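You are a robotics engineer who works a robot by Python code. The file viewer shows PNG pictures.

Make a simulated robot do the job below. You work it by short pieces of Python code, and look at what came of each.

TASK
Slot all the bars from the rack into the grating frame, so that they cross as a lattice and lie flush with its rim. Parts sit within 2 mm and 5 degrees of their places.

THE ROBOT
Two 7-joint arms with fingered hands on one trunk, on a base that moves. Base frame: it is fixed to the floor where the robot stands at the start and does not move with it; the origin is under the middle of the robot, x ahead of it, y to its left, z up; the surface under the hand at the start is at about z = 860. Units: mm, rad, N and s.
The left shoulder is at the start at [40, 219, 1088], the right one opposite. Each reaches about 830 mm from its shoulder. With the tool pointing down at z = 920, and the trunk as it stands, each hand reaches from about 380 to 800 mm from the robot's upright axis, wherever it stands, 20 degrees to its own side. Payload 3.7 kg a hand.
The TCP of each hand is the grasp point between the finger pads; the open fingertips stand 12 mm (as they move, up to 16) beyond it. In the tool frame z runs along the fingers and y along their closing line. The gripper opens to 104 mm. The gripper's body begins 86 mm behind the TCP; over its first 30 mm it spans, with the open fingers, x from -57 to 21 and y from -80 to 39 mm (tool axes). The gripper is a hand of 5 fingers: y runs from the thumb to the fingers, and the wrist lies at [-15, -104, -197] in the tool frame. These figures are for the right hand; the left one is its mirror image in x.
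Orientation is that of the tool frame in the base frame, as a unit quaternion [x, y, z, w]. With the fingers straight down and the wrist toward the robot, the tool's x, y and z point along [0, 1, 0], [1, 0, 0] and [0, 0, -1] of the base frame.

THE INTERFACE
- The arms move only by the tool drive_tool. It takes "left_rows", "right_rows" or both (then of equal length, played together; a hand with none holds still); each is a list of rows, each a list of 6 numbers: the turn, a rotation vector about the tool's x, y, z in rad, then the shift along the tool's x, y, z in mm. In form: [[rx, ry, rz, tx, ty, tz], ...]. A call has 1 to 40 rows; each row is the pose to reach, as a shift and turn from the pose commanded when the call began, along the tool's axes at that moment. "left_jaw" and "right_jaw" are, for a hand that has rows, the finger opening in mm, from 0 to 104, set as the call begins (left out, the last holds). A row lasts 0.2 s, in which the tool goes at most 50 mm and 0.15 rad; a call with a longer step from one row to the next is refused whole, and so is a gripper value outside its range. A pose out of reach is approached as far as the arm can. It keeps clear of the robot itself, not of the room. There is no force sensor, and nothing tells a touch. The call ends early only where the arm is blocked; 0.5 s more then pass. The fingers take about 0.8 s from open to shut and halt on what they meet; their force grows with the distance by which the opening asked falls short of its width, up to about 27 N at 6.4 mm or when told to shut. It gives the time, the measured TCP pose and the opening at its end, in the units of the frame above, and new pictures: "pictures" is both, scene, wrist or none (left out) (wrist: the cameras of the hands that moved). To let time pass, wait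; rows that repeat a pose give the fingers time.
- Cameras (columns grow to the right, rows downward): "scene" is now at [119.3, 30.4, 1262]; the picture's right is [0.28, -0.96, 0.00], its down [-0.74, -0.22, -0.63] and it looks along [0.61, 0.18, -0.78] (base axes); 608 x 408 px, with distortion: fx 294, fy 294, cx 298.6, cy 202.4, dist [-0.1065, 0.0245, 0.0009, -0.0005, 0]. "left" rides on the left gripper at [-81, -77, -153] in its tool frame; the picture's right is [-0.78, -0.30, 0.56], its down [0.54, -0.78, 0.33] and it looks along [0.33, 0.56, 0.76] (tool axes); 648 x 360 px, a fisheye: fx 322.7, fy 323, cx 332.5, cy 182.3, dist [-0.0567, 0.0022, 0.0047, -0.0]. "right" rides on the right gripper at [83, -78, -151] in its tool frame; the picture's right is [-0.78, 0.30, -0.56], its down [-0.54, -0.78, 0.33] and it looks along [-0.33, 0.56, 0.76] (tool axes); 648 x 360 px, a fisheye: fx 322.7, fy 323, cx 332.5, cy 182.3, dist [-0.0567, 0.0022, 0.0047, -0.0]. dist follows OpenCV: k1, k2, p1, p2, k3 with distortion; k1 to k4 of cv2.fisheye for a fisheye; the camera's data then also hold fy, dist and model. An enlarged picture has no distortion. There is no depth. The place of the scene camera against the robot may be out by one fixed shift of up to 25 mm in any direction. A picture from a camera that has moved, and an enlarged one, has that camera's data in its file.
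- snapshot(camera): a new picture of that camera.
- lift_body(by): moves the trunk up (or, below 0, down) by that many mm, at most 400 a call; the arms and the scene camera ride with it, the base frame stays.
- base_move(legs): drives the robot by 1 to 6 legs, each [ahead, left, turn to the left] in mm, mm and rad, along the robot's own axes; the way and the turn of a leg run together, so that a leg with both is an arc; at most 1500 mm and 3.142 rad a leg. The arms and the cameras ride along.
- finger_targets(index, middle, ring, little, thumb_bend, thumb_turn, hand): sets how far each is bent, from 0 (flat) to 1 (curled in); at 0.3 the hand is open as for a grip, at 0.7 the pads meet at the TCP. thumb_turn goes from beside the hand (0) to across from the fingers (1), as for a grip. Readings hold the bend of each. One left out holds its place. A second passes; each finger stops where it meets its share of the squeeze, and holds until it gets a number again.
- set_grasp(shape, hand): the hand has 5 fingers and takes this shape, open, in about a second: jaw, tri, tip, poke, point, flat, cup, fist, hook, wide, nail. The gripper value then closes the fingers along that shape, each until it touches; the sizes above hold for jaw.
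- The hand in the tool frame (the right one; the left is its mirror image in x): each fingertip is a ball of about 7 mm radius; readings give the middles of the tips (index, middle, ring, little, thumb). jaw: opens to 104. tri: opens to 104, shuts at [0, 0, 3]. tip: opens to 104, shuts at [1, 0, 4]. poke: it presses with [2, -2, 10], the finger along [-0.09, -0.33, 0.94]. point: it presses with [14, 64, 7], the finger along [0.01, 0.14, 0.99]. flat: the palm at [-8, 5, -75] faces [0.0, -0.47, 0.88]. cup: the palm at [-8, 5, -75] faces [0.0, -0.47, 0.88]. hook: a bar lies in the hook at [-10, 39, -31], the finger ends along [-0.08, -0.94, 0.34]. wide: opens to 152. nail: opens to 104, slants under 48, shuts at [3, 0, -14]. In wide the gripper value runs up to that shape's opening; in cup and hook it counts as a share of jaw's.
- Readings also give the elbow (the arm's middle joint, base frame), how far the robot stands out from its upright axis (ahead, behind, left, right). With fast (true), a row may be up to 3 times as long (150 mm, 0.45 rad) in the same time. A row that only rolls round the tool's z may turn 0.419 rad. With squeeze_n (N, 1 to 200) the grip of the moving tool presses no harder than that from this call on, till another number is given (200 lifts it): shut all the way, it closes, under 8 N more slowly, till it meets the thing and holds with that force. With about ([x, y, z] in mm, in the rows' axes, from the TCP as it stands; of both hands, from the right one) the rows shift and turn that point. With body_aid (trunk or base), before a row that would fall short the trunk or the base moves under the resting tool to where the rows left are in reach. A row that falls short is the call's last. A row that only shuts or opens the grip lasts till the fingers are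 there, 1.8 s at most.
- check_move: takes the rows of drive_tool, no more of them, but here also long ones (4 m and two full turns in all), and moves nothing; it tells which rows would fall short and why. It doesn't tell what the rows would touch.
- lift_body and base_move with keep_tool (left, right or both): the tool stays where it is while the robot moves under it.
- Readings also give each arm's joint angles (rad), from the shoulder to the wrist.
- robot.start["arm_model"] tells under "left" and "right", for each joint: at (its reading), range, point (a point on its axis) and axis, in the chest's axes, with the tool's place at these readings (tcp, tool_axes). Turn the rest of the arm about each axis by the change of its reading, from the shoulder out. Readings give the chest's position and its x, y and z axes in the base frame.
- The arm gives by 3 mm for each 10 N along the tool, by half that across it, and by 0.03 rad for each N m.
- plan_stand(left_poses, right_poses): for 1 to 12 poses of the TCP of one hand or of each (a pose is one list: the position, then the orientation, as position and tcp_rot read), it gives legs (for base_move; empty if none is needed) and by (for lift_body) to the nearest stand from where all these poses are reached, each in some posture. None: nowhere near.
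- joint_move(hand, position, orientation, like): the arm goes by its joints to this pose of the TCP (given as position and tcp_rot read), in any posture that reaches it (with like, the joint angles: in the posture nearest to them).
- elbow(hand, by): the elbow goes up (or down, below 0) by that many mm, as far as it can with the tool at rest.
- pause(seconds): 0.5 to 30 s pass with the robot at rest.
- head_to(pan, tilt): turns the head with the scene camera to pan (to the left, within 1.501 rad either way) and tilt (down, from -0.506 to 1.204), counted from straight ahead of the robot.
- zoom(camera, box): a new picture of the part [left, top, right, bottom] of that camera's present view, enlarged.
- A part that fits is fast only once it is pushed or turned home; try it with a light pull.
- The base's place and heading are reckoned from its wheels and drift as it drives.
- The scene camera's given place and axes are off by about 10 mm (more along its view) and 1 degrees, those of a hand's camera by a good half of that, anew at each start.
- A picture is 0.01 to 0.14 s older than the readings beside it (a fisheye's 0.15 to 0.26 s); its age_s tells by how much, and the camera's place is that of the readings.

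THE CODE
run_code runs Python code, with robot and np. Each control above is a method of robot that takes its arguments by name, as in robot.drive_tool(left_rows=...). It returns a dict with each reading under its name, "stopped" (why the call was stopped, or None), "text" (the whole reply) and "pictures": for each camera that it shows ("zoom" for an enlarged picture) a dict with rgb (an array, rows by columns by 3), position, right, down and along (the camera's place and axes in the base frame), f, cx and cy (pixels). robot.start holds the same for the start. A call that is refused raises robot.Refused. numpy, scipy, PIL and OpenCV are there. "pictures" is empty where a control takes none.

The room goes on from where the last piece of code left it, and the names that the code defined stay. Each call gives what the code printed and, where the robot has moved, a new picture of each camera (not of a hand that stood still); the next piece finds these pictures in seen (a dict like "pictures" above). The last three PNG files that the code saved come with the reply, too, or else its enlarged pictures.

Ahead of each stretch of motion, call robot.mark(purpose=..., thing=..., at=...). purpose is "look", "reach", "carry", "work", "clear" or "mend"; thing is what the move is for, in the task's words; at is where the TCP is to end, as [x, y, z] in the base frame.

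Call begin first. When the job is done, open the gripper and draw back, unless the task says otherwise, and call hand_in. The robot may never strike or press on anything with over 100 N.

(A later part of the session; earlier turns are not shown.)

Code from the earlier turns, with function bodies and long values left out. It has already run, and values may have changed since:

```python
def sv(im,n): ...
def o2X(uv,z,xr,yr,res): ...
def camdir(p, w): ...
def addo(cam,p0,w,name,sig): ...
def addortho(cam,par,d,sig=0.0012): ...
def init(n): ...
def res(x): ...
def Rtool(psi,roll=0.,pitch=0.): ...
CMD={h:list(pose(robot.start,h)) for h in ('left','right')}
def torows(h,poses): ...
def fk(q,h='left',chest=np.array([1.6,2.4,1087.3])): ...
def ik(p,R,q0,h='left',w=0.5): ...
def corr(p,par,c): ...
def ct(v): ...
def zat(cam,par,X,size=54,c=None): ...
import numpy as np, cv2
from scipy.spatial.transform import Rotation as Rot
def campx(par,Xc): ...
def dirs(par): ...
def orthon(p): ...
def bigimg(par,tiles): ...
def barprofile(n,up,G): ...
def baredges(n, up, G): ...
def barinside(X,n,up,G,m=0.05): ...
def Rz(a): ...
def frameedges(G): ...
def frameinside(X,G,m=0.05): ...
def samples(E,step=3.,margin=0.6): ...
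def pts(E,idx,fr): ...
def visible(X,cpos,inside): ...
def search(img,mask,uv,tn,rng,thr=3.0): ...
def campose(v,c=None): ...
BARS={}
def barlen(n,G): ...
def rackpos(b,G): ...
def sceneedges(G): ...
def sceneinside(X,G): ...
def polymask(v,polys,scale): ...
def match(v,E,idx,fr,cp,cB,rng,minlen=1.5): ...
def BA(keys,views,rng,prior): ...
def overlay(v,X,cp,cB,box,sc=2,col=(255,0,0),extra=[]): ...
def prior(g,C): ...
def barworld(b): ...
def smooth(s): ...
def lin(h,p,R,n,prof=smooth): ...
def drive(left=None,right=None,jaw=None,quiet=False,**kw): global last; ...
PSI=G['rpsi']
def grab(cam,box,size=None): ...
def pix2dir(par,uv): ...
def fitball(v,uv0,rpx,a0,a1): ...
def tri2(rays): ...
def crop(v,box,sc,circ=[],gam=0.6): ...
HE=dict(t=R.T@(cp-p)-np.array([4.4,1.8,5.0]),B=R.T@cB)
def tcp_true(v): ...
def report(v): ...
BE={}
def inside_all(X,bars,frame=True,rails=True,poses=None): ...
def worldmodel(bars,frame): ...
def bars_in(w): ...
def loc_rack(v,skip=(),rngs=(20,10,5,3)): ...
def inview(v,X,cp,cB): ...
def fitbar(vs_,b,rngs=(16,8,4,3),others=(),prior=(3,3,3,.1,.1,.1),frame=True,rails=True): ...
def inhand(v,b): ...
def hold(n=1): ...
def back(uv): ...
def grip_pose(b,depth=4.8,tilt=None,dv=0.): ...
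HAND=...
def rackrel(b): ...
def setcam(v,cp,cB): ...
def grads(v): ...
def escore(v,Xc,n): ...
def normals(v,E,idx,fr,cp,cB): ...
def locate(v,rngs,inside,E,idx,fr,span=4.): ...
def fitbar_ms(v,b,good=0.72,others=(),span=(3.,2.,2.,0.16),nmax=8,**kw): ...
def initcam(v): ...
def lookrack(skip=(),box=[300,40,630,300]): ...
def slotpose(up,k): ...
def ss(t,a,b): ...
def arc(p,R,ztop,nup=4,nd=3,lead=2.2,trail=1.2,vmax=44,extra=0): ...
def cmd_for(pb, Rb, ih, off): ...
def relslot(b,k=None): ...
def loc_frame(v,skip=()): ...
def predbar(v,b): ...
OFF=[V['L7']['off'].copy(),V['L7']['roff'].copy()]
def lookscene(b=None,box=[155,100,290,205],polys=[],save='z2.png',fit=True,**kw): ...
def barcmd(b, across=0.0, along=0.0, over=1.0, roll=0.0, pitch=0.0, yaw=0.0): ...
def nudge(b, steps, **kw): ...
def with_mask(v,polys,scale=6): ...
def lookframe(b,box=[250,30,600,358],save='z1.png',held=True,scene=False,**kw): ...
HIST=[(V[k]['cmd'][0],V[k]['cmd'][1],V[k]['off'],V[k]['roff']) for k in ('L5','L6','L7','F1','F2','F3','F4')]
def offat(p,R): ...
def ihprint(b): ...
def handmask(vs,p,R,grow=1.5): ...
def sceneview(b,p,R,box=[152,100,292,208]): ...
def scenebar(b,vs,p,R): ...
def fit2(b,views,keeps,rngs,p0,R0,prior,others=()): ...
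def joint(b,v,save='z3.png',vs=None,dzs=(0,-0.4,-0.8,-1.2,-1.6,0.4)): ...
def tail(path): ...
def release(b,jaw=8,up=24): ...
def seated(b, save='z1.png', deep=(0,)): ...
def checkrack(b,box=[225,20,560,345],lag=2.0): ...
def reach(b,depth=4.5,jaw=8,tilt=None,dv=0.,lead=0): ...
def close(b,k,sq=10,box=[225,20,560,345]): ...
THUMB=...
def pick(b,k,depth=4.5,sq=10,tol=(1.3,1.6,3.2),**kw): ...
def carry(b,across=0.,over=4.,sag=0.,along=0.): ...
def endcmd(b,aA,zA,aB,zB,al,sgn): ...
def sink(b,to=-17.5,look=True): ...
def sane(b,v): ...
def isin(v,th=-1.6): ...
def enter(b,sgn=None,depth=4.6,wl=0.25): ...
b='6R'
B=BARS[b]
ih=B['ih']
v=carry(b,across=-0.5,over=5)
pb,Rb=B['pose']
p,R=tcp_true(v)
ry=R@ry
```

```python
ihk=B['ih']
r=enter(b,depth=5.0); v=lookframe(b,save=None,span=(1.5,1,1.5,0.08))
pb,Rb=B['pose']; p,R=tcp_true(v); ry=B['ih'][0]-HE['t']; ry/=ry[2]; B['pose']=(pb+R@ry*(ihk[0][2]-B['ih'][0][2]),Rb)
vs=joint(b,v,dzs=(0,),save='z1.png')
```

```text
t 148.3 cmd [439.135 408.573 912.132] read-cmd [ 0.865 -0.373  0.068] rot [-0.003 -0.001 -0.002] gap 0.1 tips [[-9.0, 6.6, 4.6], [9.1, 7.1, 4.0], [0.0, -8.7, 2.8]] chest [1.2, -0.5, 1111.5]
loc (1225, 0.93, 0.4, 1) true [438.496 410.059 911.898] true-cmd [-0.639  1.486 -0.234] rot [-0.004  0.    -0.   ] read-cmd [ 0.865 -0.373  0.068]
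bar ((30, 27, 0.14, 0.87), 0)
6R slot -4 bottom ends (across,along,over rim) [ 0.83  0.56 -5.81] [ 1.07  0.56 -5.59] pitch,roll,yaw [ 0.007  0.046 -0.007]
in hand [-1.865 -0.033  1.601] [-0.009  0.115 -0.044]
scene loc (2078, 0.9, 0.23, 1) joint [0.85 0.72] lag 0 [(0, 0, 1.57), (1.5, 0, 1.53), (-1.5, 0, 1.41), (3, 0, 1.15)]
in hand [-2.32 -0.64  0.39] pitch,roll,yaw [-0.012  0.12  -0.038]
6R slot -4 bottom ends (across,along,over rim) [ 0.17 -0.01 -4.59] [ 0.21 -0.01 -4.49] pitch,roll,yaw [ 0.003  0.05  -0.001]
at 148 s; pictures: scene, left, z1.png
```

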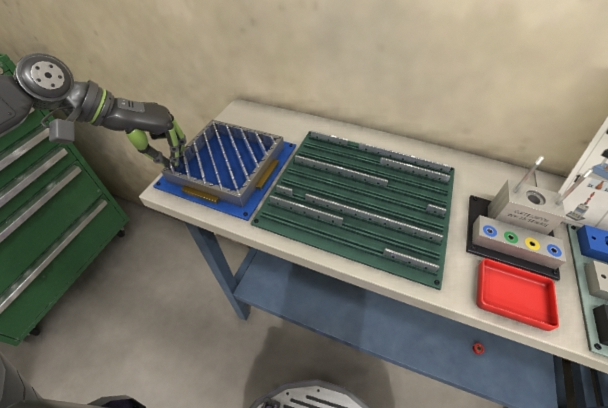

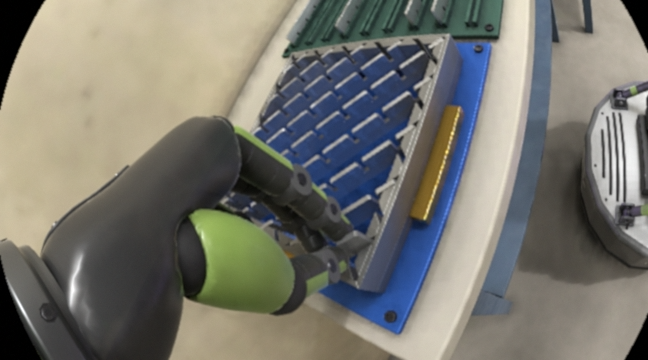

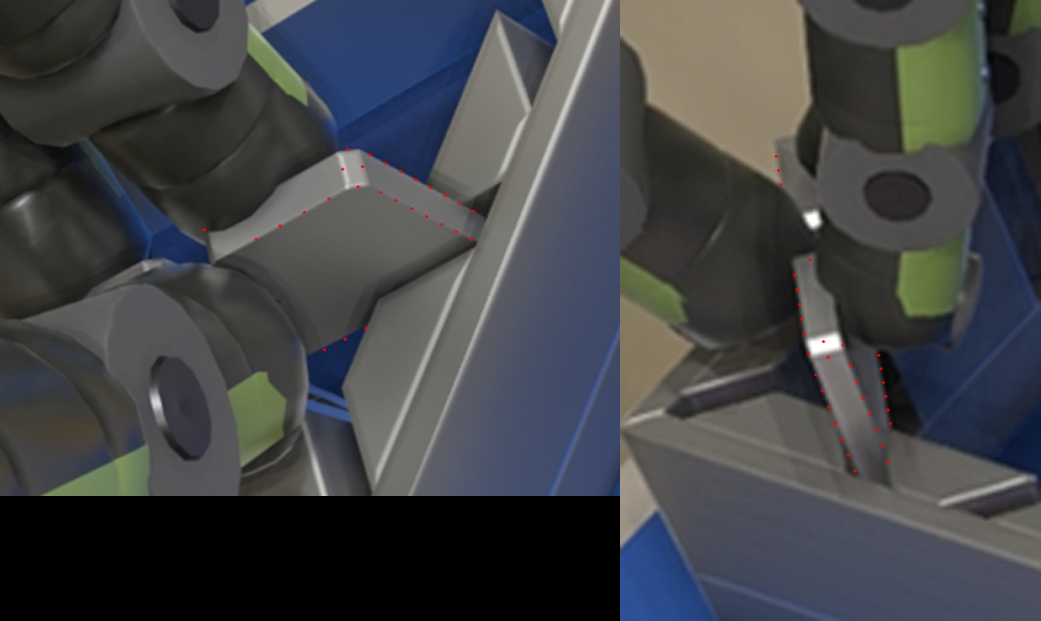

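```python
r=drive(nudge(b,[(-0.2,0,-1.6),(-0.3,0,-3.0)]))
release(b,jaw=7,up=18); v,vs=seated(b,deep=(0,3,6,9))
def survey(views,bars=None):
    for o in sorted(bars or bars_in('frame'),key=lambda o:(not BARS[o]['up'],BARS[o]['k'])):
        Bo=BARS[o]; ps,Rs=slotpose(Bo['up'],Bo['k']); E,i,f=BE[Bo['n'],Bo['up']]; kp=np.ones(len(i),bool)
        sc,X=fit2(o,views,[kp]*len(views),(6,4,3,3),ps,Rs,(.5,.7,3,.05,.04,.01),[x for x in bars_in('frame') if x!=o]); print(np.round(sc,2),[len(x) for x in X],end=' '); relslot(o)
survey([v,vs])
```

```text
t 149.2 cmd [438.947 408.807 909.132] read-cmd [ 0.953 -0.607  1.268] rot [-0.003 -0.001 -0.002] gap 0.1 tips [[-9.0, 6.6, 4.6], [9.1, 7.1, 4.0], [0.0, -8.7, 2.8]] chest [1.2, -0.5, 1111.5]
t 150.9 cmd [438.947 408.807 927.132] read-cmd [ 0.353 -0.307  1.568] rot [-0.003 -0.001 -0.002] gap 7.4 tips [[-8.4, 9.9, 3.9], [8.4, 11.4, 3.9], [0.4, -10.5, 3.0]] chest [1.2, -0.5, 1111.5]
loc (1289, 0.93, 0.37, 1) scene loc (2113, 0.89, 0.22, 1) fit [0.8  0.65] [34, 43] [(0, 1.44), (3, 0.87), (6, 0.71), (9, 0.55)]
6R slot -4 bottom ends (across,along,over rim) [  0.34  -0.16 -19.74] [  0.32  -0.16 -19.69] pitch,roll,yaw [ 0.002 -0.009  0.   ]
[0.8  0.63] [34, 44] 6R slot -4 bottom ends (across,along,over rim) [  0.29  -0.17 -19.73] [  0.28  -0.17 -19.69] pitch,roll,yaw [ 0.001 -0.006  0.   ]
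[0.9  0.74] [79, 139] 5R slot -3 bottom ends (across,along,over rim) [  0.06   0.04 -19.86] [  0.24   0.04 -19.63] pitch,roll,yaw [ 0.003  0.001 -0.002]
[0.92 0.75] [139, 235] 1R slot -2 bottom ends (across,along,over rim) [  0.3    0.6  -19.89] [  0.3    0.6  -19.71] pitch,roll,yaw [0.001 0.    0.   ]
[0.87 0.91] [209, 365] 3R slot -1 bottom ends (across,along,over rim) [  0.39   0.04 -20.07] [  0.2    0.04 -19.66] pitch,roll,yaw [0.002 0.003 0.001]
[0.92 0.73] [278, 435] 6L slot 0 bottom ends (across,along,over rim) [  0.22  -0.3  -20.14] [  0.15  -0.3  -19.75] pitch,roll,yaw [ 0.002 -0.003  0.   ]
[0.76 0.75] [268, 329] 0L slot 1 bottom ends (across,along,over rim) [ -0.29  -0.62 -20.11] [ -0.32  -0.62 -19.73] pitch,roll,yaw [ 0.002 -0.001  0.   ]
[0.88 0.79] [186, 234] 7L slot 2 bottom ends (across,along,over rim) [  0.04   0.64 -19.95] [ -0.13   0.64 -19.69] pitch,roll,yaw [ 0.002 -0.002  0.001]
[0.87 0.81] [134, 139] 3L slot 3 bottom ends (across,along,over rim) [  0.01  -0.03 -19.84] [ -0.02  -0.03 -19.72] pitch,roll,yaw [ 0.002 -0.001  0.   ]
[0.88 0.76] [51, 42] 4L slot 4 bottom ends (across,along,over rim) [ -0.14   0.04 -19.84] [ -0.09   0.04 -19.79] pitch,roll,yaw [ 0.001 -0.008 -0.001]
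at 151 s; pictures: scene, left, z1.png
```

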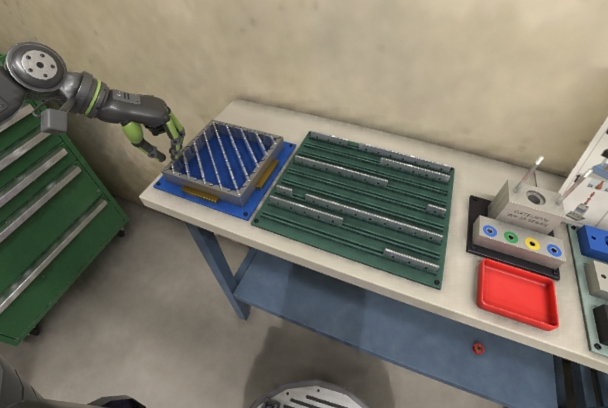

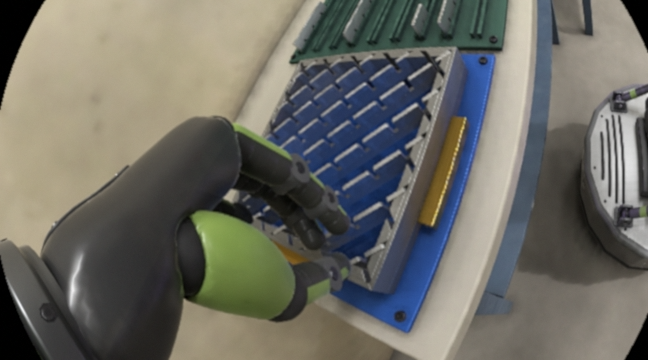

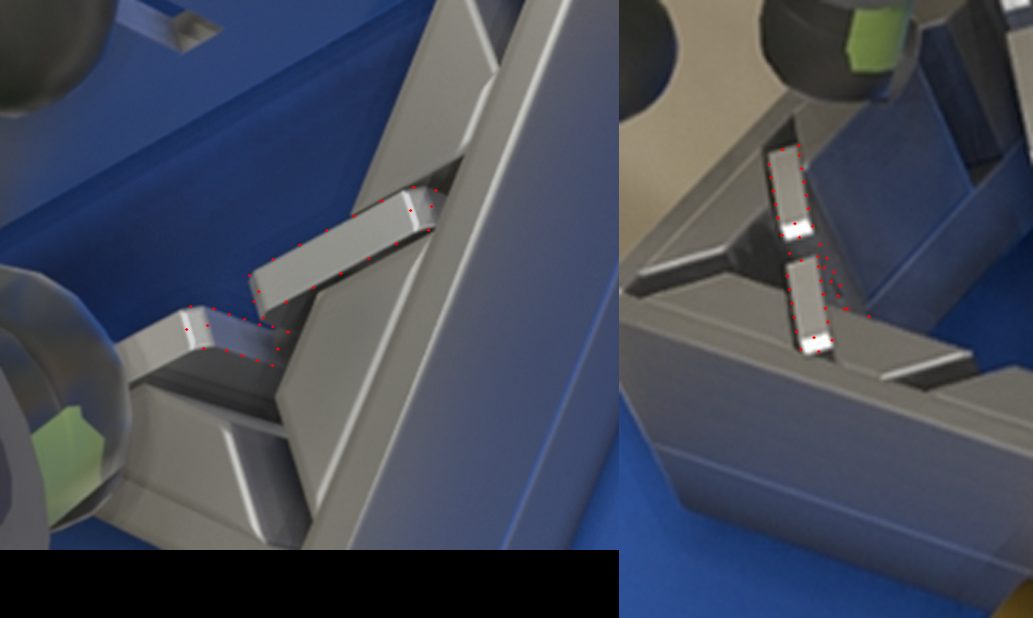

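```python
def close(b,k,sq=10,box=[225,20,560,345]):
    B=BARS[b]; B['k']=k; r=drive(hold(1),jaw=0,squeeze_n=sq)
    v=grab('left',box,110); v['mask0']=v['mask']; polymask(v,[HAND],6); initcam(v); c0=v['c'].copy(); ok=False
    try:
        o=loc_rack(v,[b]); print('loc',o,end=' '); ok=o[0]>90 and v['q']>0.6
    except Exception as ex: print('no other bars in view',end=' ')
    if not ok: v['c']=c0
    report(v)
    if ok: OFF[0]=v['off'].copy(); OFF[1]=v['roff'].copy(); HIST[-1]=(v['cmd'][0],v['cmd'][1],v['off'],v['roff'])
    w=with_mask(v,[THUMB]); print('bar',fitbar_ms(w,b,others=[o for o in bars_in('rack') if o!=b and BARS[o]['row'] in (B['row'],B['row']-1)]),end=' '); rackrel(b)
    B['ih']=inhand(v,b); ihprint(b); B['where']='hand'
    cp,cB=campose(v,v['c']); sv(overlay(v,w['XB'],cp,cB,[1750,1100,2450,1750],0.8),'z2.png'); return v
b='2R'; v=pick(b,0,dv=0.,sq=14,depth=4.2,tol=(1.3,2.5,3.2))
v=carry(b,across=-0.5,over=7)
cp,cB=campose(v,v['c']); sv(overlay(v,v['XB'],cp,cB,[1500,300,3500,2100],0.55,extra=[(v['X'],(255,255,0))]),'z3.png')
```

```text
t 155.3 cmd [435.416  23.116 885.787] read-cmd [0.984 0.684 0.513] rot [ 0.005  0.001 -0.   ] gap 7.4 tips [[-8.4, 9.9, 3.9], [8.4, 11.4, 3.9], [0.4, -10.5, 3.0]] chest [1.5, -2.3, 1107.4]
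loc (338, 0.9, 0.45, 1) true [434.718  25.325 885.081] true-cmd [-0.698  2.209 -0.706] rot [0.001 0.    0.003] read-cmd [0.984 0.684 0.513]
grip error (across,along,up) [ 0.55  0.13 -2.28]
t 156.4 cmd [435.416  23.116 885.787] read-cmd [0.884 0.584 0.013] rot [ 0.005  0.001 -0.   ] gap 1.6 tips [[-8.8, 6.9, 3.4], [8.8, 5.8, 2.9], [0.6, -5.6, 1.7]] chest [1.6, -2.3, 1107.3]
loc (274, 0.88, 0.44, 1) true [434.862  25.891 884.482] true-cmd [-0.554  2.775 -1.304] rot [0.001 0.    0.002] read-cmd [0.884 0.584 0.013]
bar ((138, 133, 0.18, 0.94), 0) bar vs its rack place [ 0.66  -0.057 -0.132] [0.004 0.047 0.003]
in hand [-0.76  0.43 -1.53] pitch,roll,yaw [0.002 0.128 0.001]
t 161.0 cmd [500.613 327.46  921.254] read-cmd [0.087 1.24  0.346] rot [-0.002  0.001 -0.002] gap 1.7 tips [[-8.6, 6.0, 3.0], [10.2, 6.0, 2.8], [1.4, -7.0, 1.3]] chest [1.3, -0.9, 1112.1]
loc (1161, 0.86, 0.51, 1) true [501.149 331.117 920.547] true-cmd [ 0.536  3.657 -0.707] rot [ 0.001  0.    -0.002] read-cmd [0.087 1.24  0.346]
bar ((228, 211, 0.38, 0.91), 0)
2R slot 0 bottom ends (across,along,over rim) [-1.15  1.53  5.32] [5.36 1.44 7.09] pitch,roll,yaw [ 0.007 -0.042 -0.027]
in hand [-0.139 -0.19  -1.665] [ 0.005  0.087 -0.025]
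at 161 s; pictures: scene, left, z2.png, z3.png
```

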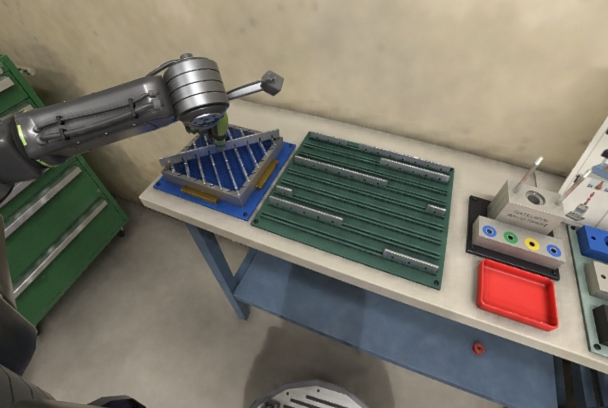

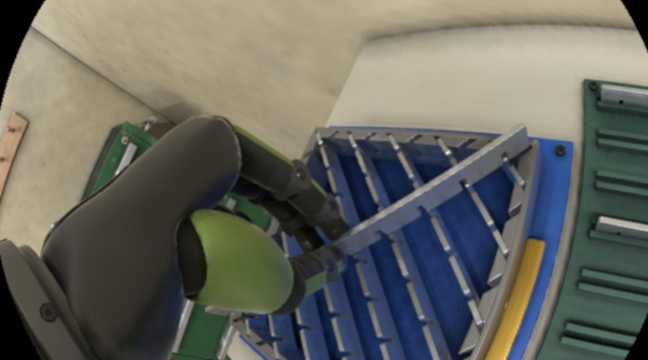

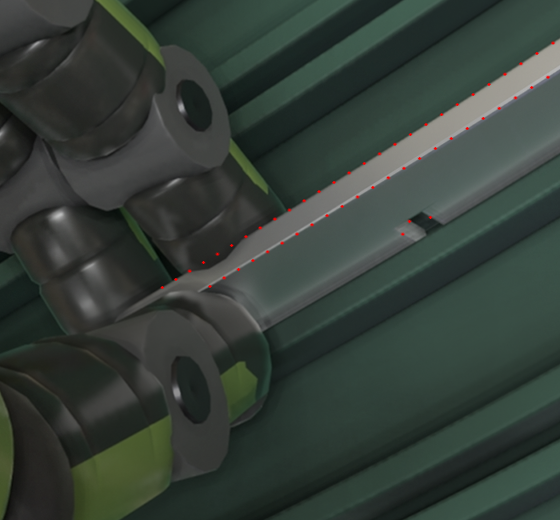

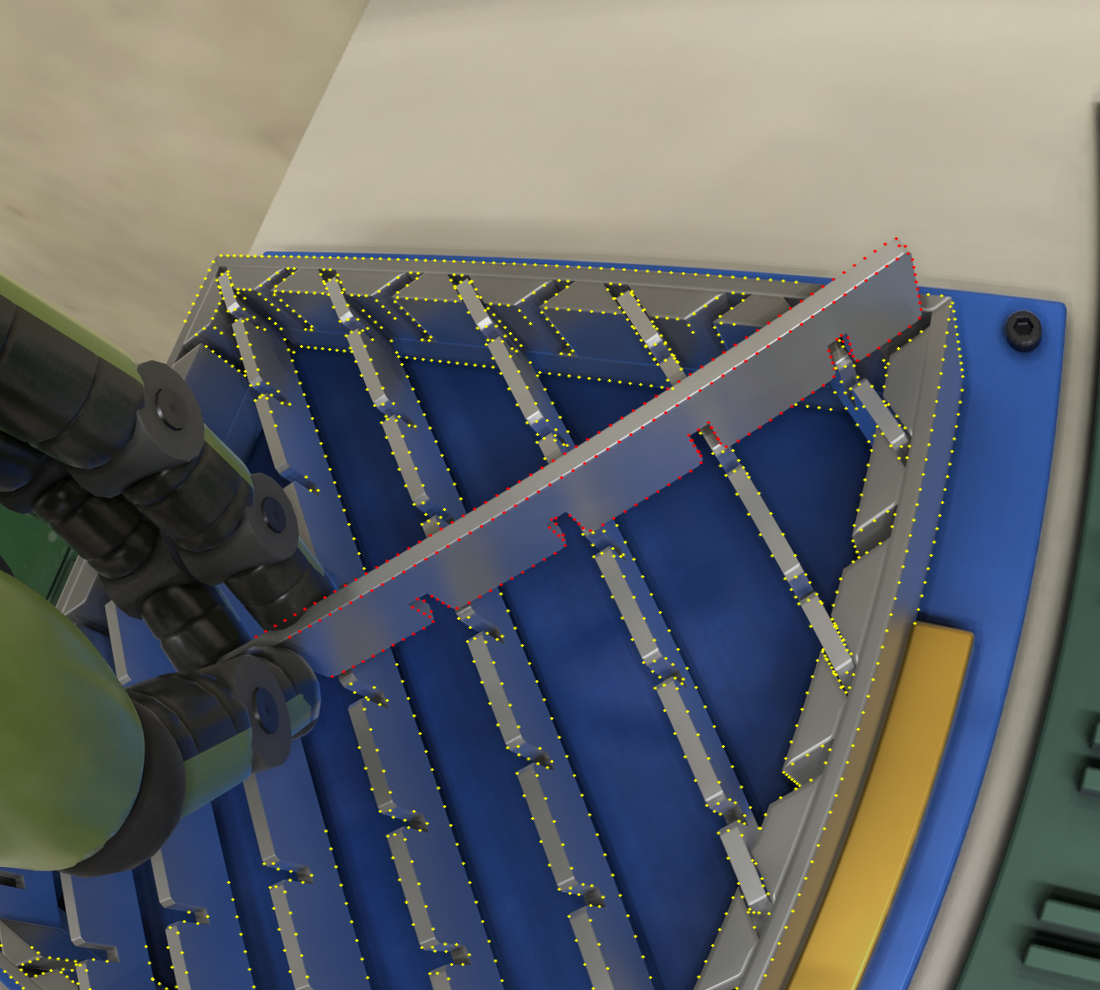

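```python
OFF[0]=OFF[0]-[0,0.8,0]
p,R=endcmd(b,1.0,2.4,1.0,4.2,0.9,-1); pth=lin('left',p,R,3)
r=drive(pth+[pth[-1]]*2); HIST.pop()
v=lookframe(b,save=None,span=(1.5,1,1.5,0.08))
```

```text
t 162.0 cmd [499.163 326.327 918.355] read-cmd [0.237 0.973 0.145] rot [-0.    -0.002 -0.   ] gap 1.7 tips [[-8.6, 6.0, 3.0], [10.2, 6.0, 2.8], [1.4, -7.0, 1.3]] chest [1.3, -0.9, 1112.1]
loc (1167, 0.88, 0.48, 1) true [499.34  328.967 917.322] true-cmd [ 0.177  2.64  -1.033] rot [ 0.    -0.005  0.001] read-cmd [0.237 0.973 0.145]
bar ((228, 213, 0.34, 0.91), 0)
2R slot 0 bottom ends (across,along,over rim) [-1.    0.9   2.49] [-1.68  0.9   3.45] pitch,roll,yaw [ 0.004 -0.004  0.003]
in hand [-0.131 -0.201 -1.662] [ 0.005  0.086 -0.025]
at 162 s; pictures: scene, 1526_zoom.png, 1527_zoom.png, 1528_zoom.png
```

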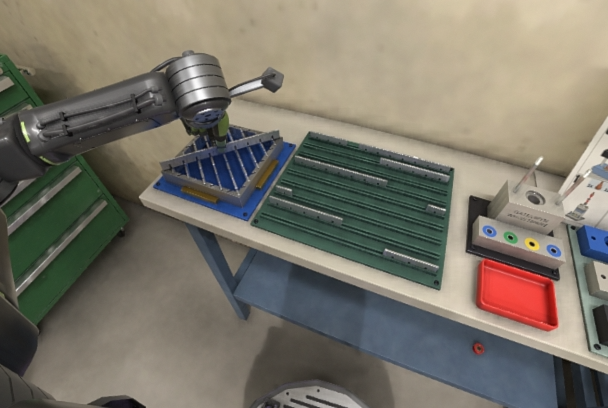

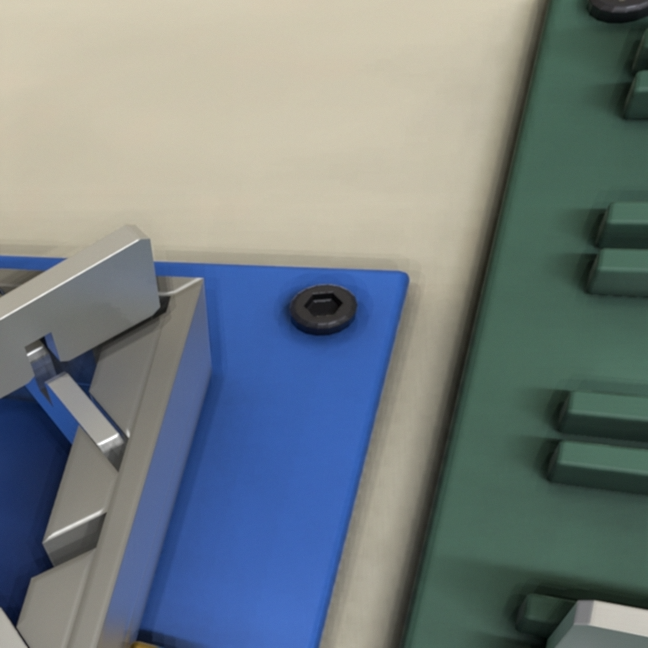

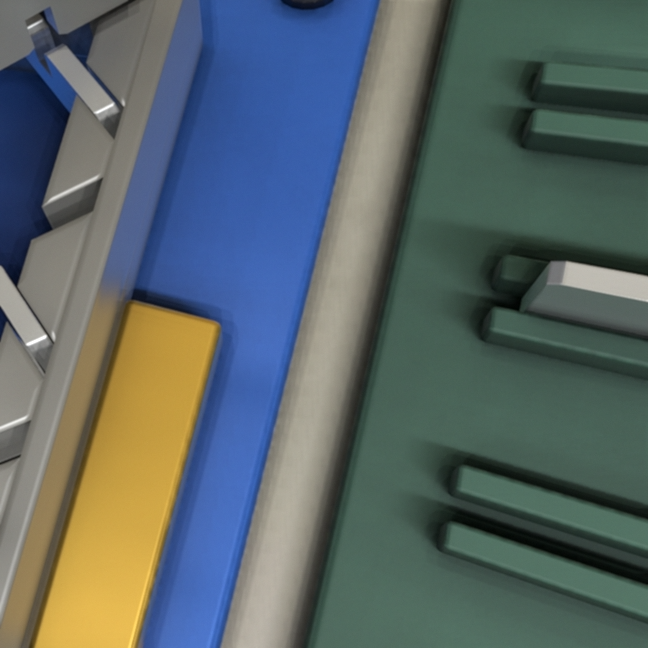

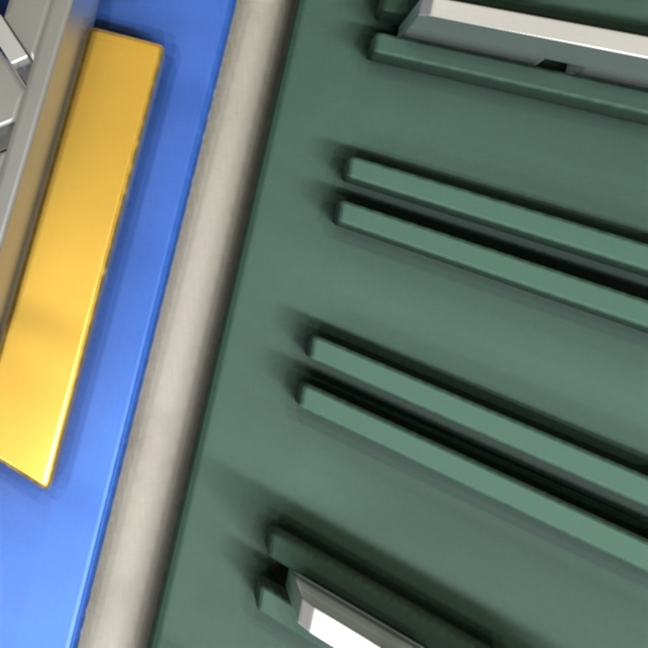

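```python
HD=[HIST[-1]]
def enter(b,sgn=None,depth=5.5,wl=0.25,dy=-1.0):
    B=BARS[b]; sgn=(1 if B['k']>0 else -1) if sgn is None else sgn
    HIST.pop(); m=[np.mean([h[2] for h in HD],0),np.mean([h[3] for h in HD],0)]
    OFF[0]=wl*(OFF[0]+[0,dy,0])+(1-wl)*m[0]; OFF[1]=0.4*OFF[1]+0.6*m[1]
    pl=[(1.0,1.3,1.0,3.8,0.9),(1.0,-1.0,1.0,2.1,0.9),(0.1,-1.8,1.1,1.4,0.9),(-0.9,-2.4,1.3,0.4,0.5),(-0.7,-2.8,1.4,-1.0,-0.5),(-0.5,-3.1,0.7,-1.9,-1.0),(-0.5,-3.4,-0.4,-2.6,-1.0),(-0.5,-3.8,-1.2,-3.3,-0.9),(-0.3,-depth+0.7,-0.6,-depth+1.0,-0.3),(-0.1,-depth,-0.1,-depth,0.15),(-0.1,-depth,-0.1,-depth,0.15)]
    P=[endcmd(b,*q,sgn) for q in pl]; n=2 if Rot.from_matrix(P[0][1]@CMD['left'][1].T).magnitude()>0.035 else 1
    return drive(lin('left',P[0][0],P[0][1],n)+P[1:])
r=enter(b,dy=0); v=lookframe(b,save='z3.png',span=(1.5,1,1.5,0.08)); HD.append(HIST[-1])
```

```text
t 164.3 cmd [500.777 326.754 909.883] read-cmd [-0.377 -0.454 -0.183] rot [-0.002 -0.002  0.003] gap 1.7 tips [[-8.6, 6.0, 3.0], [10.2, 6.0, 2.8], [1.4, -7.0, 1.3]] chest [1.4, -0.9, 1112.1]
loc (1125, 0.84, 0.52, 1) true [501.543 329.363 909.243] true-cmd [ 0.766  2.609 -0.64 ] rot [-0.001 -0.002  0.004] read-cmd [-0.377 -0.454 -0.183]
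bar ((216, 206, 0.33, 0.94), 0)
2R slot 0 bottom ends (across,along,over rim) [ 0.25 -0.25 -4.5 ] [ 0.56 -0.25 -5.79] pitch,roll,yaw [-0.005  0.007 -0.001]
in hand [-0.03  -0.208 -1.622] [-0.001  0.09  -0.029]
at 164 s; pictures: scene, left, z3.png
```

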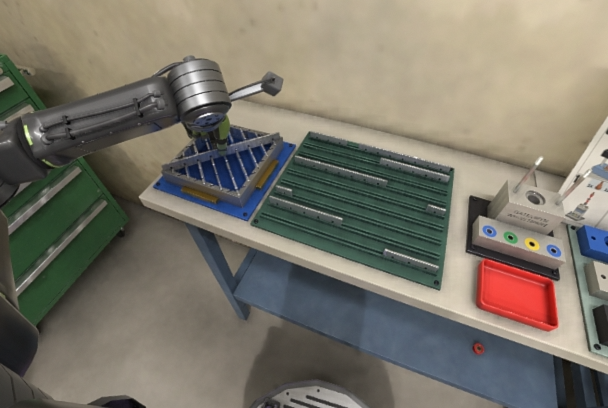

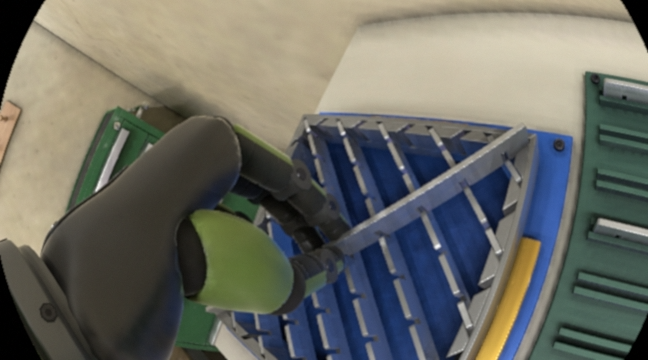

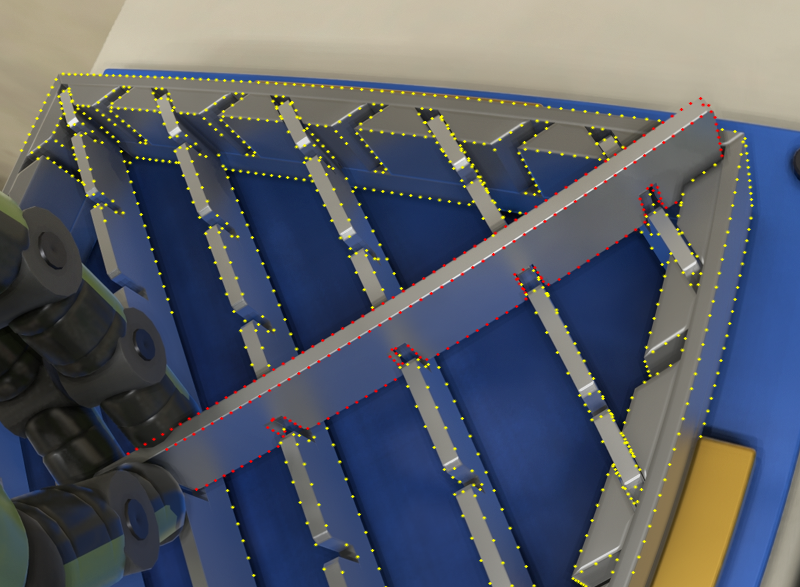

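```python
release(b,jaw=7,up=16); v,vs=seated(b,deep=(0,3,6,9,12))
```

```text
t 166.0 cmd [500.777 326.754 925.883] read-cmd [1.123 0.446 1.117] rot [ 0.    -0.001  0.003] gap 8.4 tips [[-8.4, 9.9, 3.5], [8.6, 11.1, 4.9], [-0.2, -9.9, 3.1]] chest [1.2, -0.9, 1112.1]
loc (1187, 0.83, 0.45, 1) scene loc (1572, 0.88, 0.34, 1) fit [0.87 0.8 ] [189, 353] [(0, 1.67), (3, 0.65), (6, 0.44), (9, 0.23)]
2R slot 0 bottom ends (across,along,over rim) [ -0.06   0.18 -19.92] [ -0.23   0.18 -19.56] pitch,roll,yaw [ 0.002 -0.005  0.001]
at 166 s; pictures: scene, left, z1.png
```

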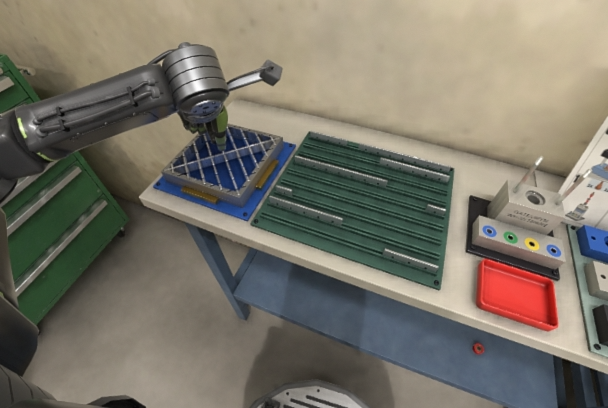

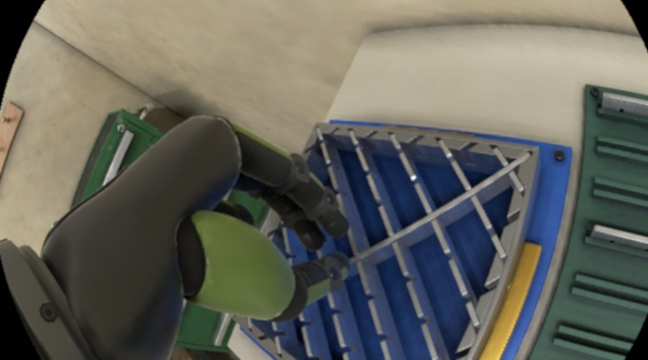

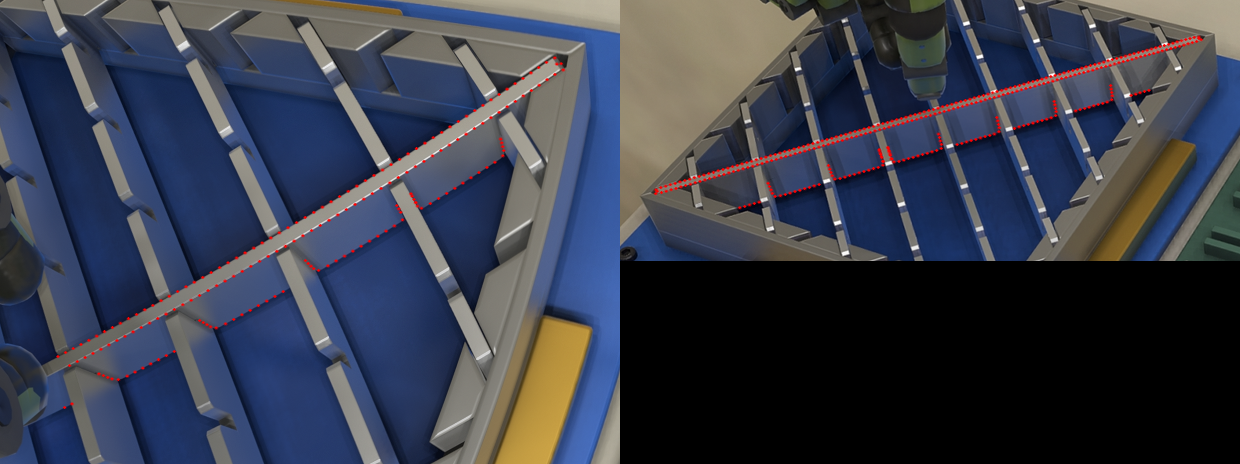

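```python
survey([v,vs])
def fixdepth(b,v,z):
    B=BARS[b]; pb,Rb=B['pose']; p,R=tcp_true(v); ih=inhand(v,b); ry=ih[0]-HE['t']; ry/=ry[2]; B['pose']=(pb+R@ry*(z-ih[0][2]),Rb); B['ih']=inhand(v,b)
def pick1(b,k,depth=4.0,dv=3.0,sq=6):
    v=reach(b,depth=depth,dv=dv); e=v['err']-[0.6,-0.7,0]
    assert v['q']>0.6 and abs(e[0])<1.6 and abs(e[1])<2.2,'check'
    v=close(b,k,sq); fixdepth(b,v,-0.3); ihprint(b); return v
b='2L'; B=BARS[b]; v=pick1(b,-4)
v=carry(b,across=-0.5,over=5); fixdepth(b,v,-0.3); vs=joint(b,v,dzs=(0,-0.5,0.5),save='z1.png')
```

```text
Traceback (most recent call last):
  File "code78", line 2, in <module>
    survey([v,vs])
    ~~~~~~^^^^^^^^
  File "code73", line 7, in survey
    sc,X=fit2(o,views,[kp]*len(views),(6,4,3,3),ps,Rs,(.5,.7,3,.05,.04,.01),[x for x in bars_in('frame') if x!=o]); print(np.round(sc,2),[len(x) for x in X],end=' '); relslot(o)
         ~~~~^^^^^^^^^^^^^^^^^^^^^^^^^^^^^^^^^^^^^^^^^^^^^^^^^^^^^^^^^^^^^^^^^^^^^^^^^^^^^^^^^^^^^^^^^^^^^^^^^^^^^
  File "code39", line 19, in fit2
    cp,cB=campose(v,v['c']); i2,f2,m,n=match(v,E@R.T+p,idx0[ok],fr0[ok],cp,cB,rng*(0.6 if v['cam']=='scene' else 1)); M.append((v,cp,cB,pts(E,i2,f2),m,n))
                                       ~~~~~^^^^^^^^^^^^^^^^^^^^^^^^^^^^^^^^^^^^^^^^^^^^^^^^^^^^^^^^^^^^^^^^^^^^^^^^
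  File "code14", line 50, in match
    ok,m,n,g=search(v['img'],v['mask'],uv,tn,rng)
             ~~~~~~^^^^^^^^^^^^^^^^^^^^^^^^^^^^^^
ValueError: cannot reshape array of size 0 into shape (0,newaxis,2)
at 166 s; pictures: none, as the robot has not moved
```

```python
_match=match
def match(v,E,idx,fr,cp,cB,rng,minlen=1.5):
    if len(idx)==0: return idx,fr,np.zeros((0,2)),np.zeros((0,2))
    return _match(v,E,idx,fr,cp,cB,rng,minlen)
survey([v,vs])
def fixdepth(b,v,z):
    B=BARS[b]; pb,Rb=B['pose']; p,R=tcp_true(v); ih=inhand(v,b); ry=ih[0]-HE['t']; ry/=ry[2]; B['pose']=(pb+R@ry*(z-ih[0][2]),Rb); B['ih']=inhand(v,b)
def pick1(b,k,depth=4.0,dv=3.0,sq=6):
    v=reach(b,depth=depth,dv=dv); e=v['err']-[0.6,-0.7,0]
    assert v['q']>0.6 and abs(e[0])<1.6 and abs(e[1])<2.2,'check'
    v=close(b,k,sq); fixdepth(b,v,-0.3); ihprint(b); return v
b='2L'; B=BARS[b]; v=pick1(b,-4)
v=carry(b,across=-0.5,over=5); fixdepth(b,v,-0.3); vs=joint(b,v,dzs=(0,-0.5,0.5),save='z1.png')
```

```text
[0.   0.74] [0, 35] 6R slot -4 bottom ends (across,along,over rim) [  0.17   0.22 -19.83] [  0.15   0.22 -19.78] pitch,roll,yaw [0.002 0.005 0.001]
[0.87 0.7 ] [22, 120] 5R slot -3 bottom ends (across,along,over rim) [  0.22   0.1  -20.1 ] [  0.27   0.1  -19.6 ] pitch,roll,yaw [ 0.006  0.001 -0.001]
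[0.87 0.7 ] [63, 211] 1R slot -2 bottom ends (across,along,over rim) [  0.16   0.26 -20.16] [  0.38   0.26 -19.66] pitch,roll,yaw [ 0.004 -0.    -0.002]
[0.88 0.89] [92, 305] 3R slot -1 bottom ends (across,along,over rim) [  0.28   0.02 -19.97] [  0.07   0.02 -19.7 ] pitch,roll,yaw [0.002 0.003 0.001]
[0.9 0.7] [284, 235] 6L slot 0 bottom ends (across,along,over rim) [  0.32  -0.3  -19.81] [  0.05  -0.3  -19.81] pitch,roll,yaw [-0.    -0.002  0.001]
[0.82 0.76] [319, 235] 0L slot 1 bottom ends (across,along,over rim) [ -0.2   -0.2  -19.76] [ -0.3   -0.2  -19.73] pitch,roll,yaw [ 0.    -0.001  0.001]
[0.81 0.79] [250, 212] 7L slot 2 bottom ends (across,along,over rim) [  0.04   0.12 -19.76] [ -0.14   0.12 -19.71] pitch,roll,yaw [ 0.    -0.     0.001]
[0.89 0.78] [165, 120] 3L slot 3 bottom ends (across,along,over rim) [  0.    -0.11 -19.85] [ -0.02  -0.11 -19.77] pitch,roll,yaw [0.001 0.002 0.   ]
[0.76 0.74] [43, 33] 4L slot 4 bottom ends (across,along,over rim) [ -0.14  -0.02 -19.96] [ -0.08  -0.02 -20.24] pitch,roll,yaw [-0.009 -0.003 -0.002]
[0.88 0.8 ] [189, 338] 2R slot 0 bottom ends (across,along,over rim) [ -0.06   0.02 -19.92] [ -0.3    0.02 -19.51] pitch,roll,yaw [ 0.002 -0.005  0.001]
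t 168.8 cmd [453.444 187.316 885.88 ] read-cmd [-0.144  0.184  0.72 ] rot [-0.    -0.001 -0.   ] gap 9.4 tips [[-8.4, 11.1, 3.8], [8.6, 11.1, 4.9], [-0.1, -12.1, 2.9]] chest [1.4, -1.2, 1110.3]
loc (254, 0.7, 0.43, 6) true [449.432 189.95  890.841] true-cmd [-4.012  2.634  4.961] rot [-0.001  0.007  0.002] read-cmd [-0.144  0.184  0.72 ]
grip error (across,along,up) [-2.66  0.38  3.28]
Traceback (most recent call last):
  File "code79", line 13, in <module>
    b='2L'; B=BARS[b]; v=pick1(b,-4)
                         ~~~~~^^^^^^
  File "code79", line 11, in pick1
    assert v['q']>0.6 and abs(e[0])<1.6 and abs(e[1])<2.2,'check'
           ^^^^^^^^^^^^^^^^^^^^^^^^^^^^^^^^^^^^^^^^^^^^^^
AssertionError: check
at 169 s; pictures: scene, left, z2.png
```

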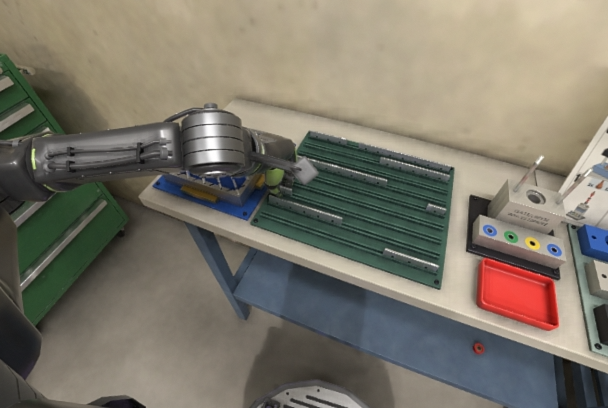

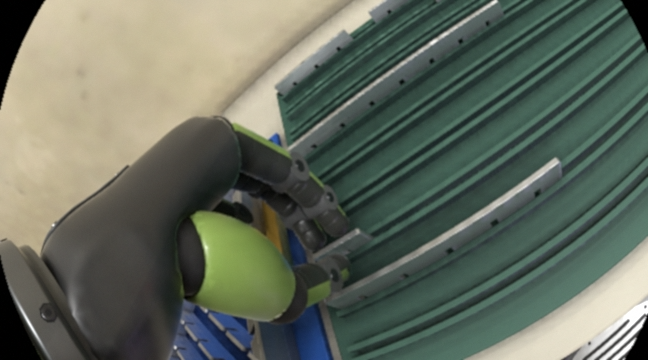

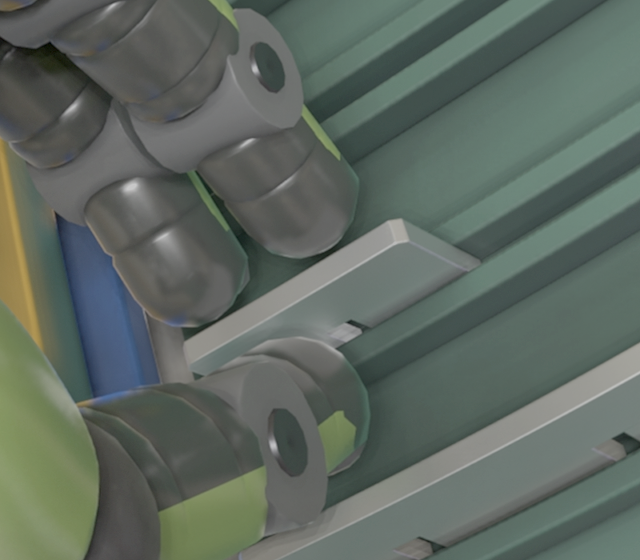

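```python
HIST.pop(); OFF[:]=offat(*CMD['left'])
v=grab('left',[225,0,600,345],110); v['mask0']=v['mask']; polymask(v,[HAND],6); initcam(v)
print(loc_rack(v,['1L'])); report(v); print(Rz(PSI).T@(tcp_true(v)[0]-B['tg'][0]))
for o in ('1L','2L'):
    keep=BARS[o]['pose']; print(o,fitbar_ms(v,o),end=' '); rackrel(o)
    if o=='2L': BARS[o]['pose']=keep
cp,cB=campose(v,v['c']); sv(overlay(v,v['X'],cp,cB,[1500,0,3500,2000],0.55),'z1.png')
```

```text
(183, 0.97, 0.4, 1)
true [452.71  189.548 887.215] true-cmd [-0.734  2.232  1.335] rot [-0.001 -0.003  0.003] read-cmd [-0.144  0.184  0.72 ]
[0.644 0.339 1.657]
1L ((142, 140, 0.16, 0.94), 0) bar vs its rack place [ 2.228 -0.214 -0.802] [0.002 0.156 0.001]
2L ((17, 17, 0.14, 0.94), 0) bar vs its rack place [-0.678 -0.58   0.736] [-0.033  0.048 -0.007]
at 169 s; pictures: z1.png
```

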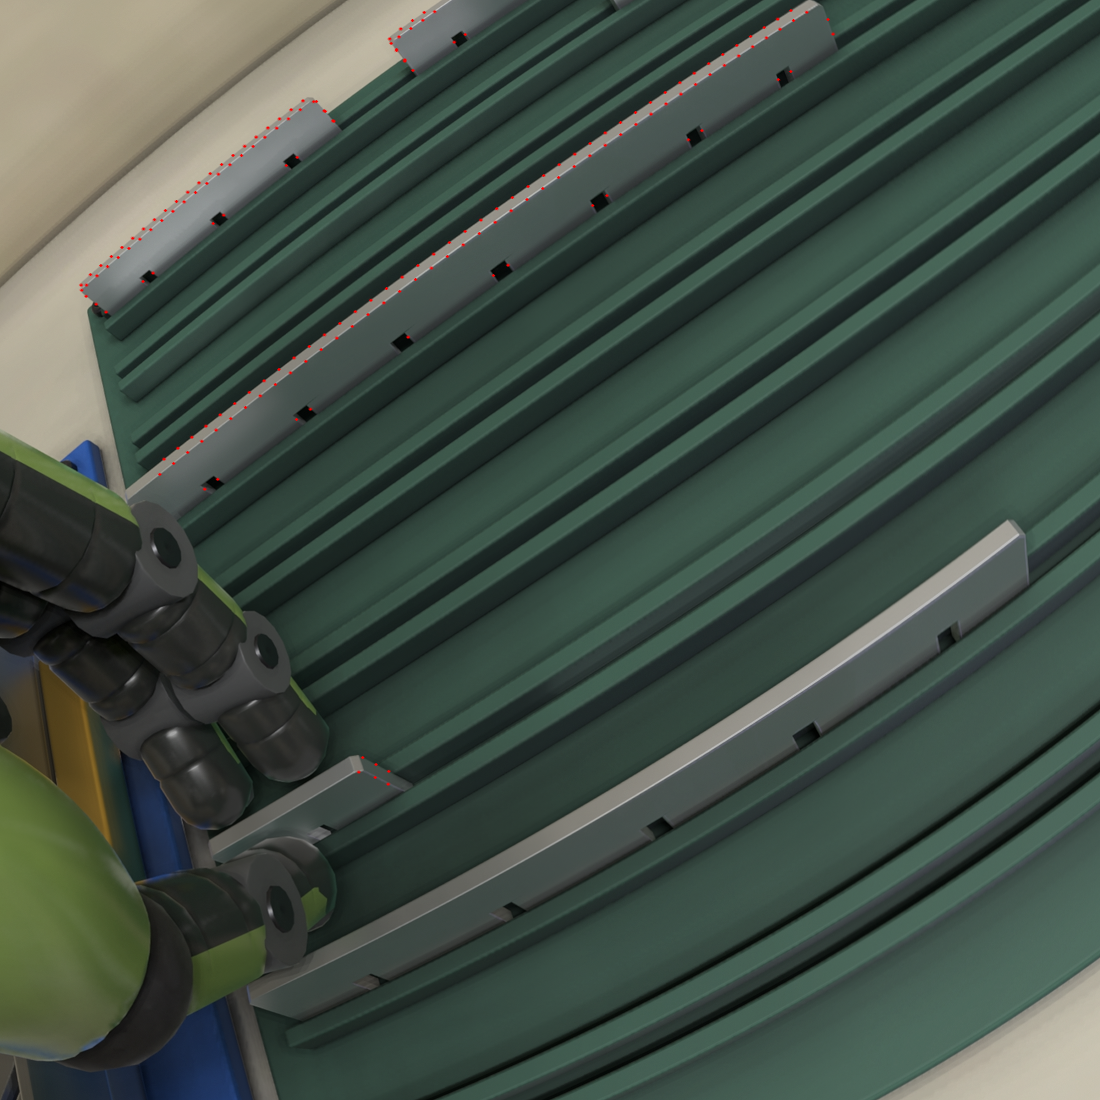

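```python
OFF[0]=v['off']-[0,0,1.6]; OFF[1]=v['roff'].copy(); HIST.append((v['cmd'][0],v['cmd'][1],OFF[0].copy(),OFF[1].copy()))
v=close(b,-4,6); fixdepth(b,v,-0.3); ihprint(b)
def carry(b,across=0.,over=4.,sag=0.,along=0.):
    B=BARS[b]; OFF[:]=[np.mean([h[2] for h in HD],0),np.mean([h[3] for h in HD],0)]
    p,R=barcmd(b,across,along,over)
    path=tail(arc(p,R,p[2]+12,nup=5,nd=3,lead=2.8,trail=0.6)); path+=[path[-1]]*2
    c=robot.check_move(left_rows=torows('left',path))['text']; assert c.startswith('every row'),c
    robot.mark(purpose='carry',thing='bottom-notched bar to its slot in the frame',at=list(map(float,p)))
    r=drive(path); return lookframe(b,save='z3.png')
v=carry(b,across=-0.5,over=5); fixdepth(b,v,-0.3); vs=joint(b,v,dzs=(0,-0.5,0.5),save='z1.png')
```

```text
t 169.7 cmd [453.444 187.316 885.88 ] read-cmd [-0.244  0.384  1.02 ] rot [0.001 0.    0.003] gap 0.9 tips [[-7.8, 7.3, 4.4], [7.6, 5.8, 4.1], [0.2, -9.5, 2.8]] chest [1.3, -1.2, 1110.3]
loc (241, 0.97, 0.35, 1) true [452.718 189.387 885.741] true-cmd [-0.726  2.071 -0.139] rot [-0.002 -0.004  0.003] read-cmd [-0.244  0.384  1.02 ]
bar ((27, 27, 0.14, 1.0), 0) bar vs its rack place [-0.576  0.145 -1.104] [-0.035 -0.015 -0.011]
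in hand [-3.03 -1.04  0.59] pitch,roll,yaw [-0.036  0.07  -0.012]
in hand [-3.51 -1.47 -0.3 ] pitch,roll,yaw [-0.036  0.07  -0.012]
t 173.3 cmd [417.743 264.496 921.757] read-cmd [0.157 0.104 0.843] rot [-0.001 -0.002 -0.001] gap 0.3 tips [[-7.8, 7.3, 4.4], [8.9, 4.9, 3.9], [0.2, -7.7, 3.0]] chest [1.2, -0.7, 1111.9]
loc (1422, 0.89, 0.43, 1) true [417.966 265.82  921.498] true-cmd [ 0.223  1.324 -0.259] rot [-0.001 -0.002  0.002] read-cmd [0.157 0.104 0.843]
bar ((43, 34, 0.2, 0.79), 0)
2L slot -4 bottom ends (across,along,over rim) [0.46 0.97 5.  ] [-2.25  0.84  6.12] pitch,roll,yaw [0.035 0.011 0.085]
in hand [-2.439 -0.588 -0.174] [0.    0.081 0.072]
scene loc (270, 0.91, 0.3, 1) joint [0.69 0.67] lag 0.5 [(3, 0.5, 1.35), (-1.5, 0.5, 1.34), (0, 0.5, 1.34), (-3, 0.5, 1.34)]
in hand [-2.21 -0.11  0.07] pitch,roll,yaw [-0.006  0.1    0.066]
2L slot -4 bottom ends (across,along,over rim) [0.48 1.08 5.39] [-2.02  0.97  6.35] pitch,roll,yaw [0.029 0.03  0.079]
at 173 s; pictures: scene, left, z2.png, z3.png, z1.png
```

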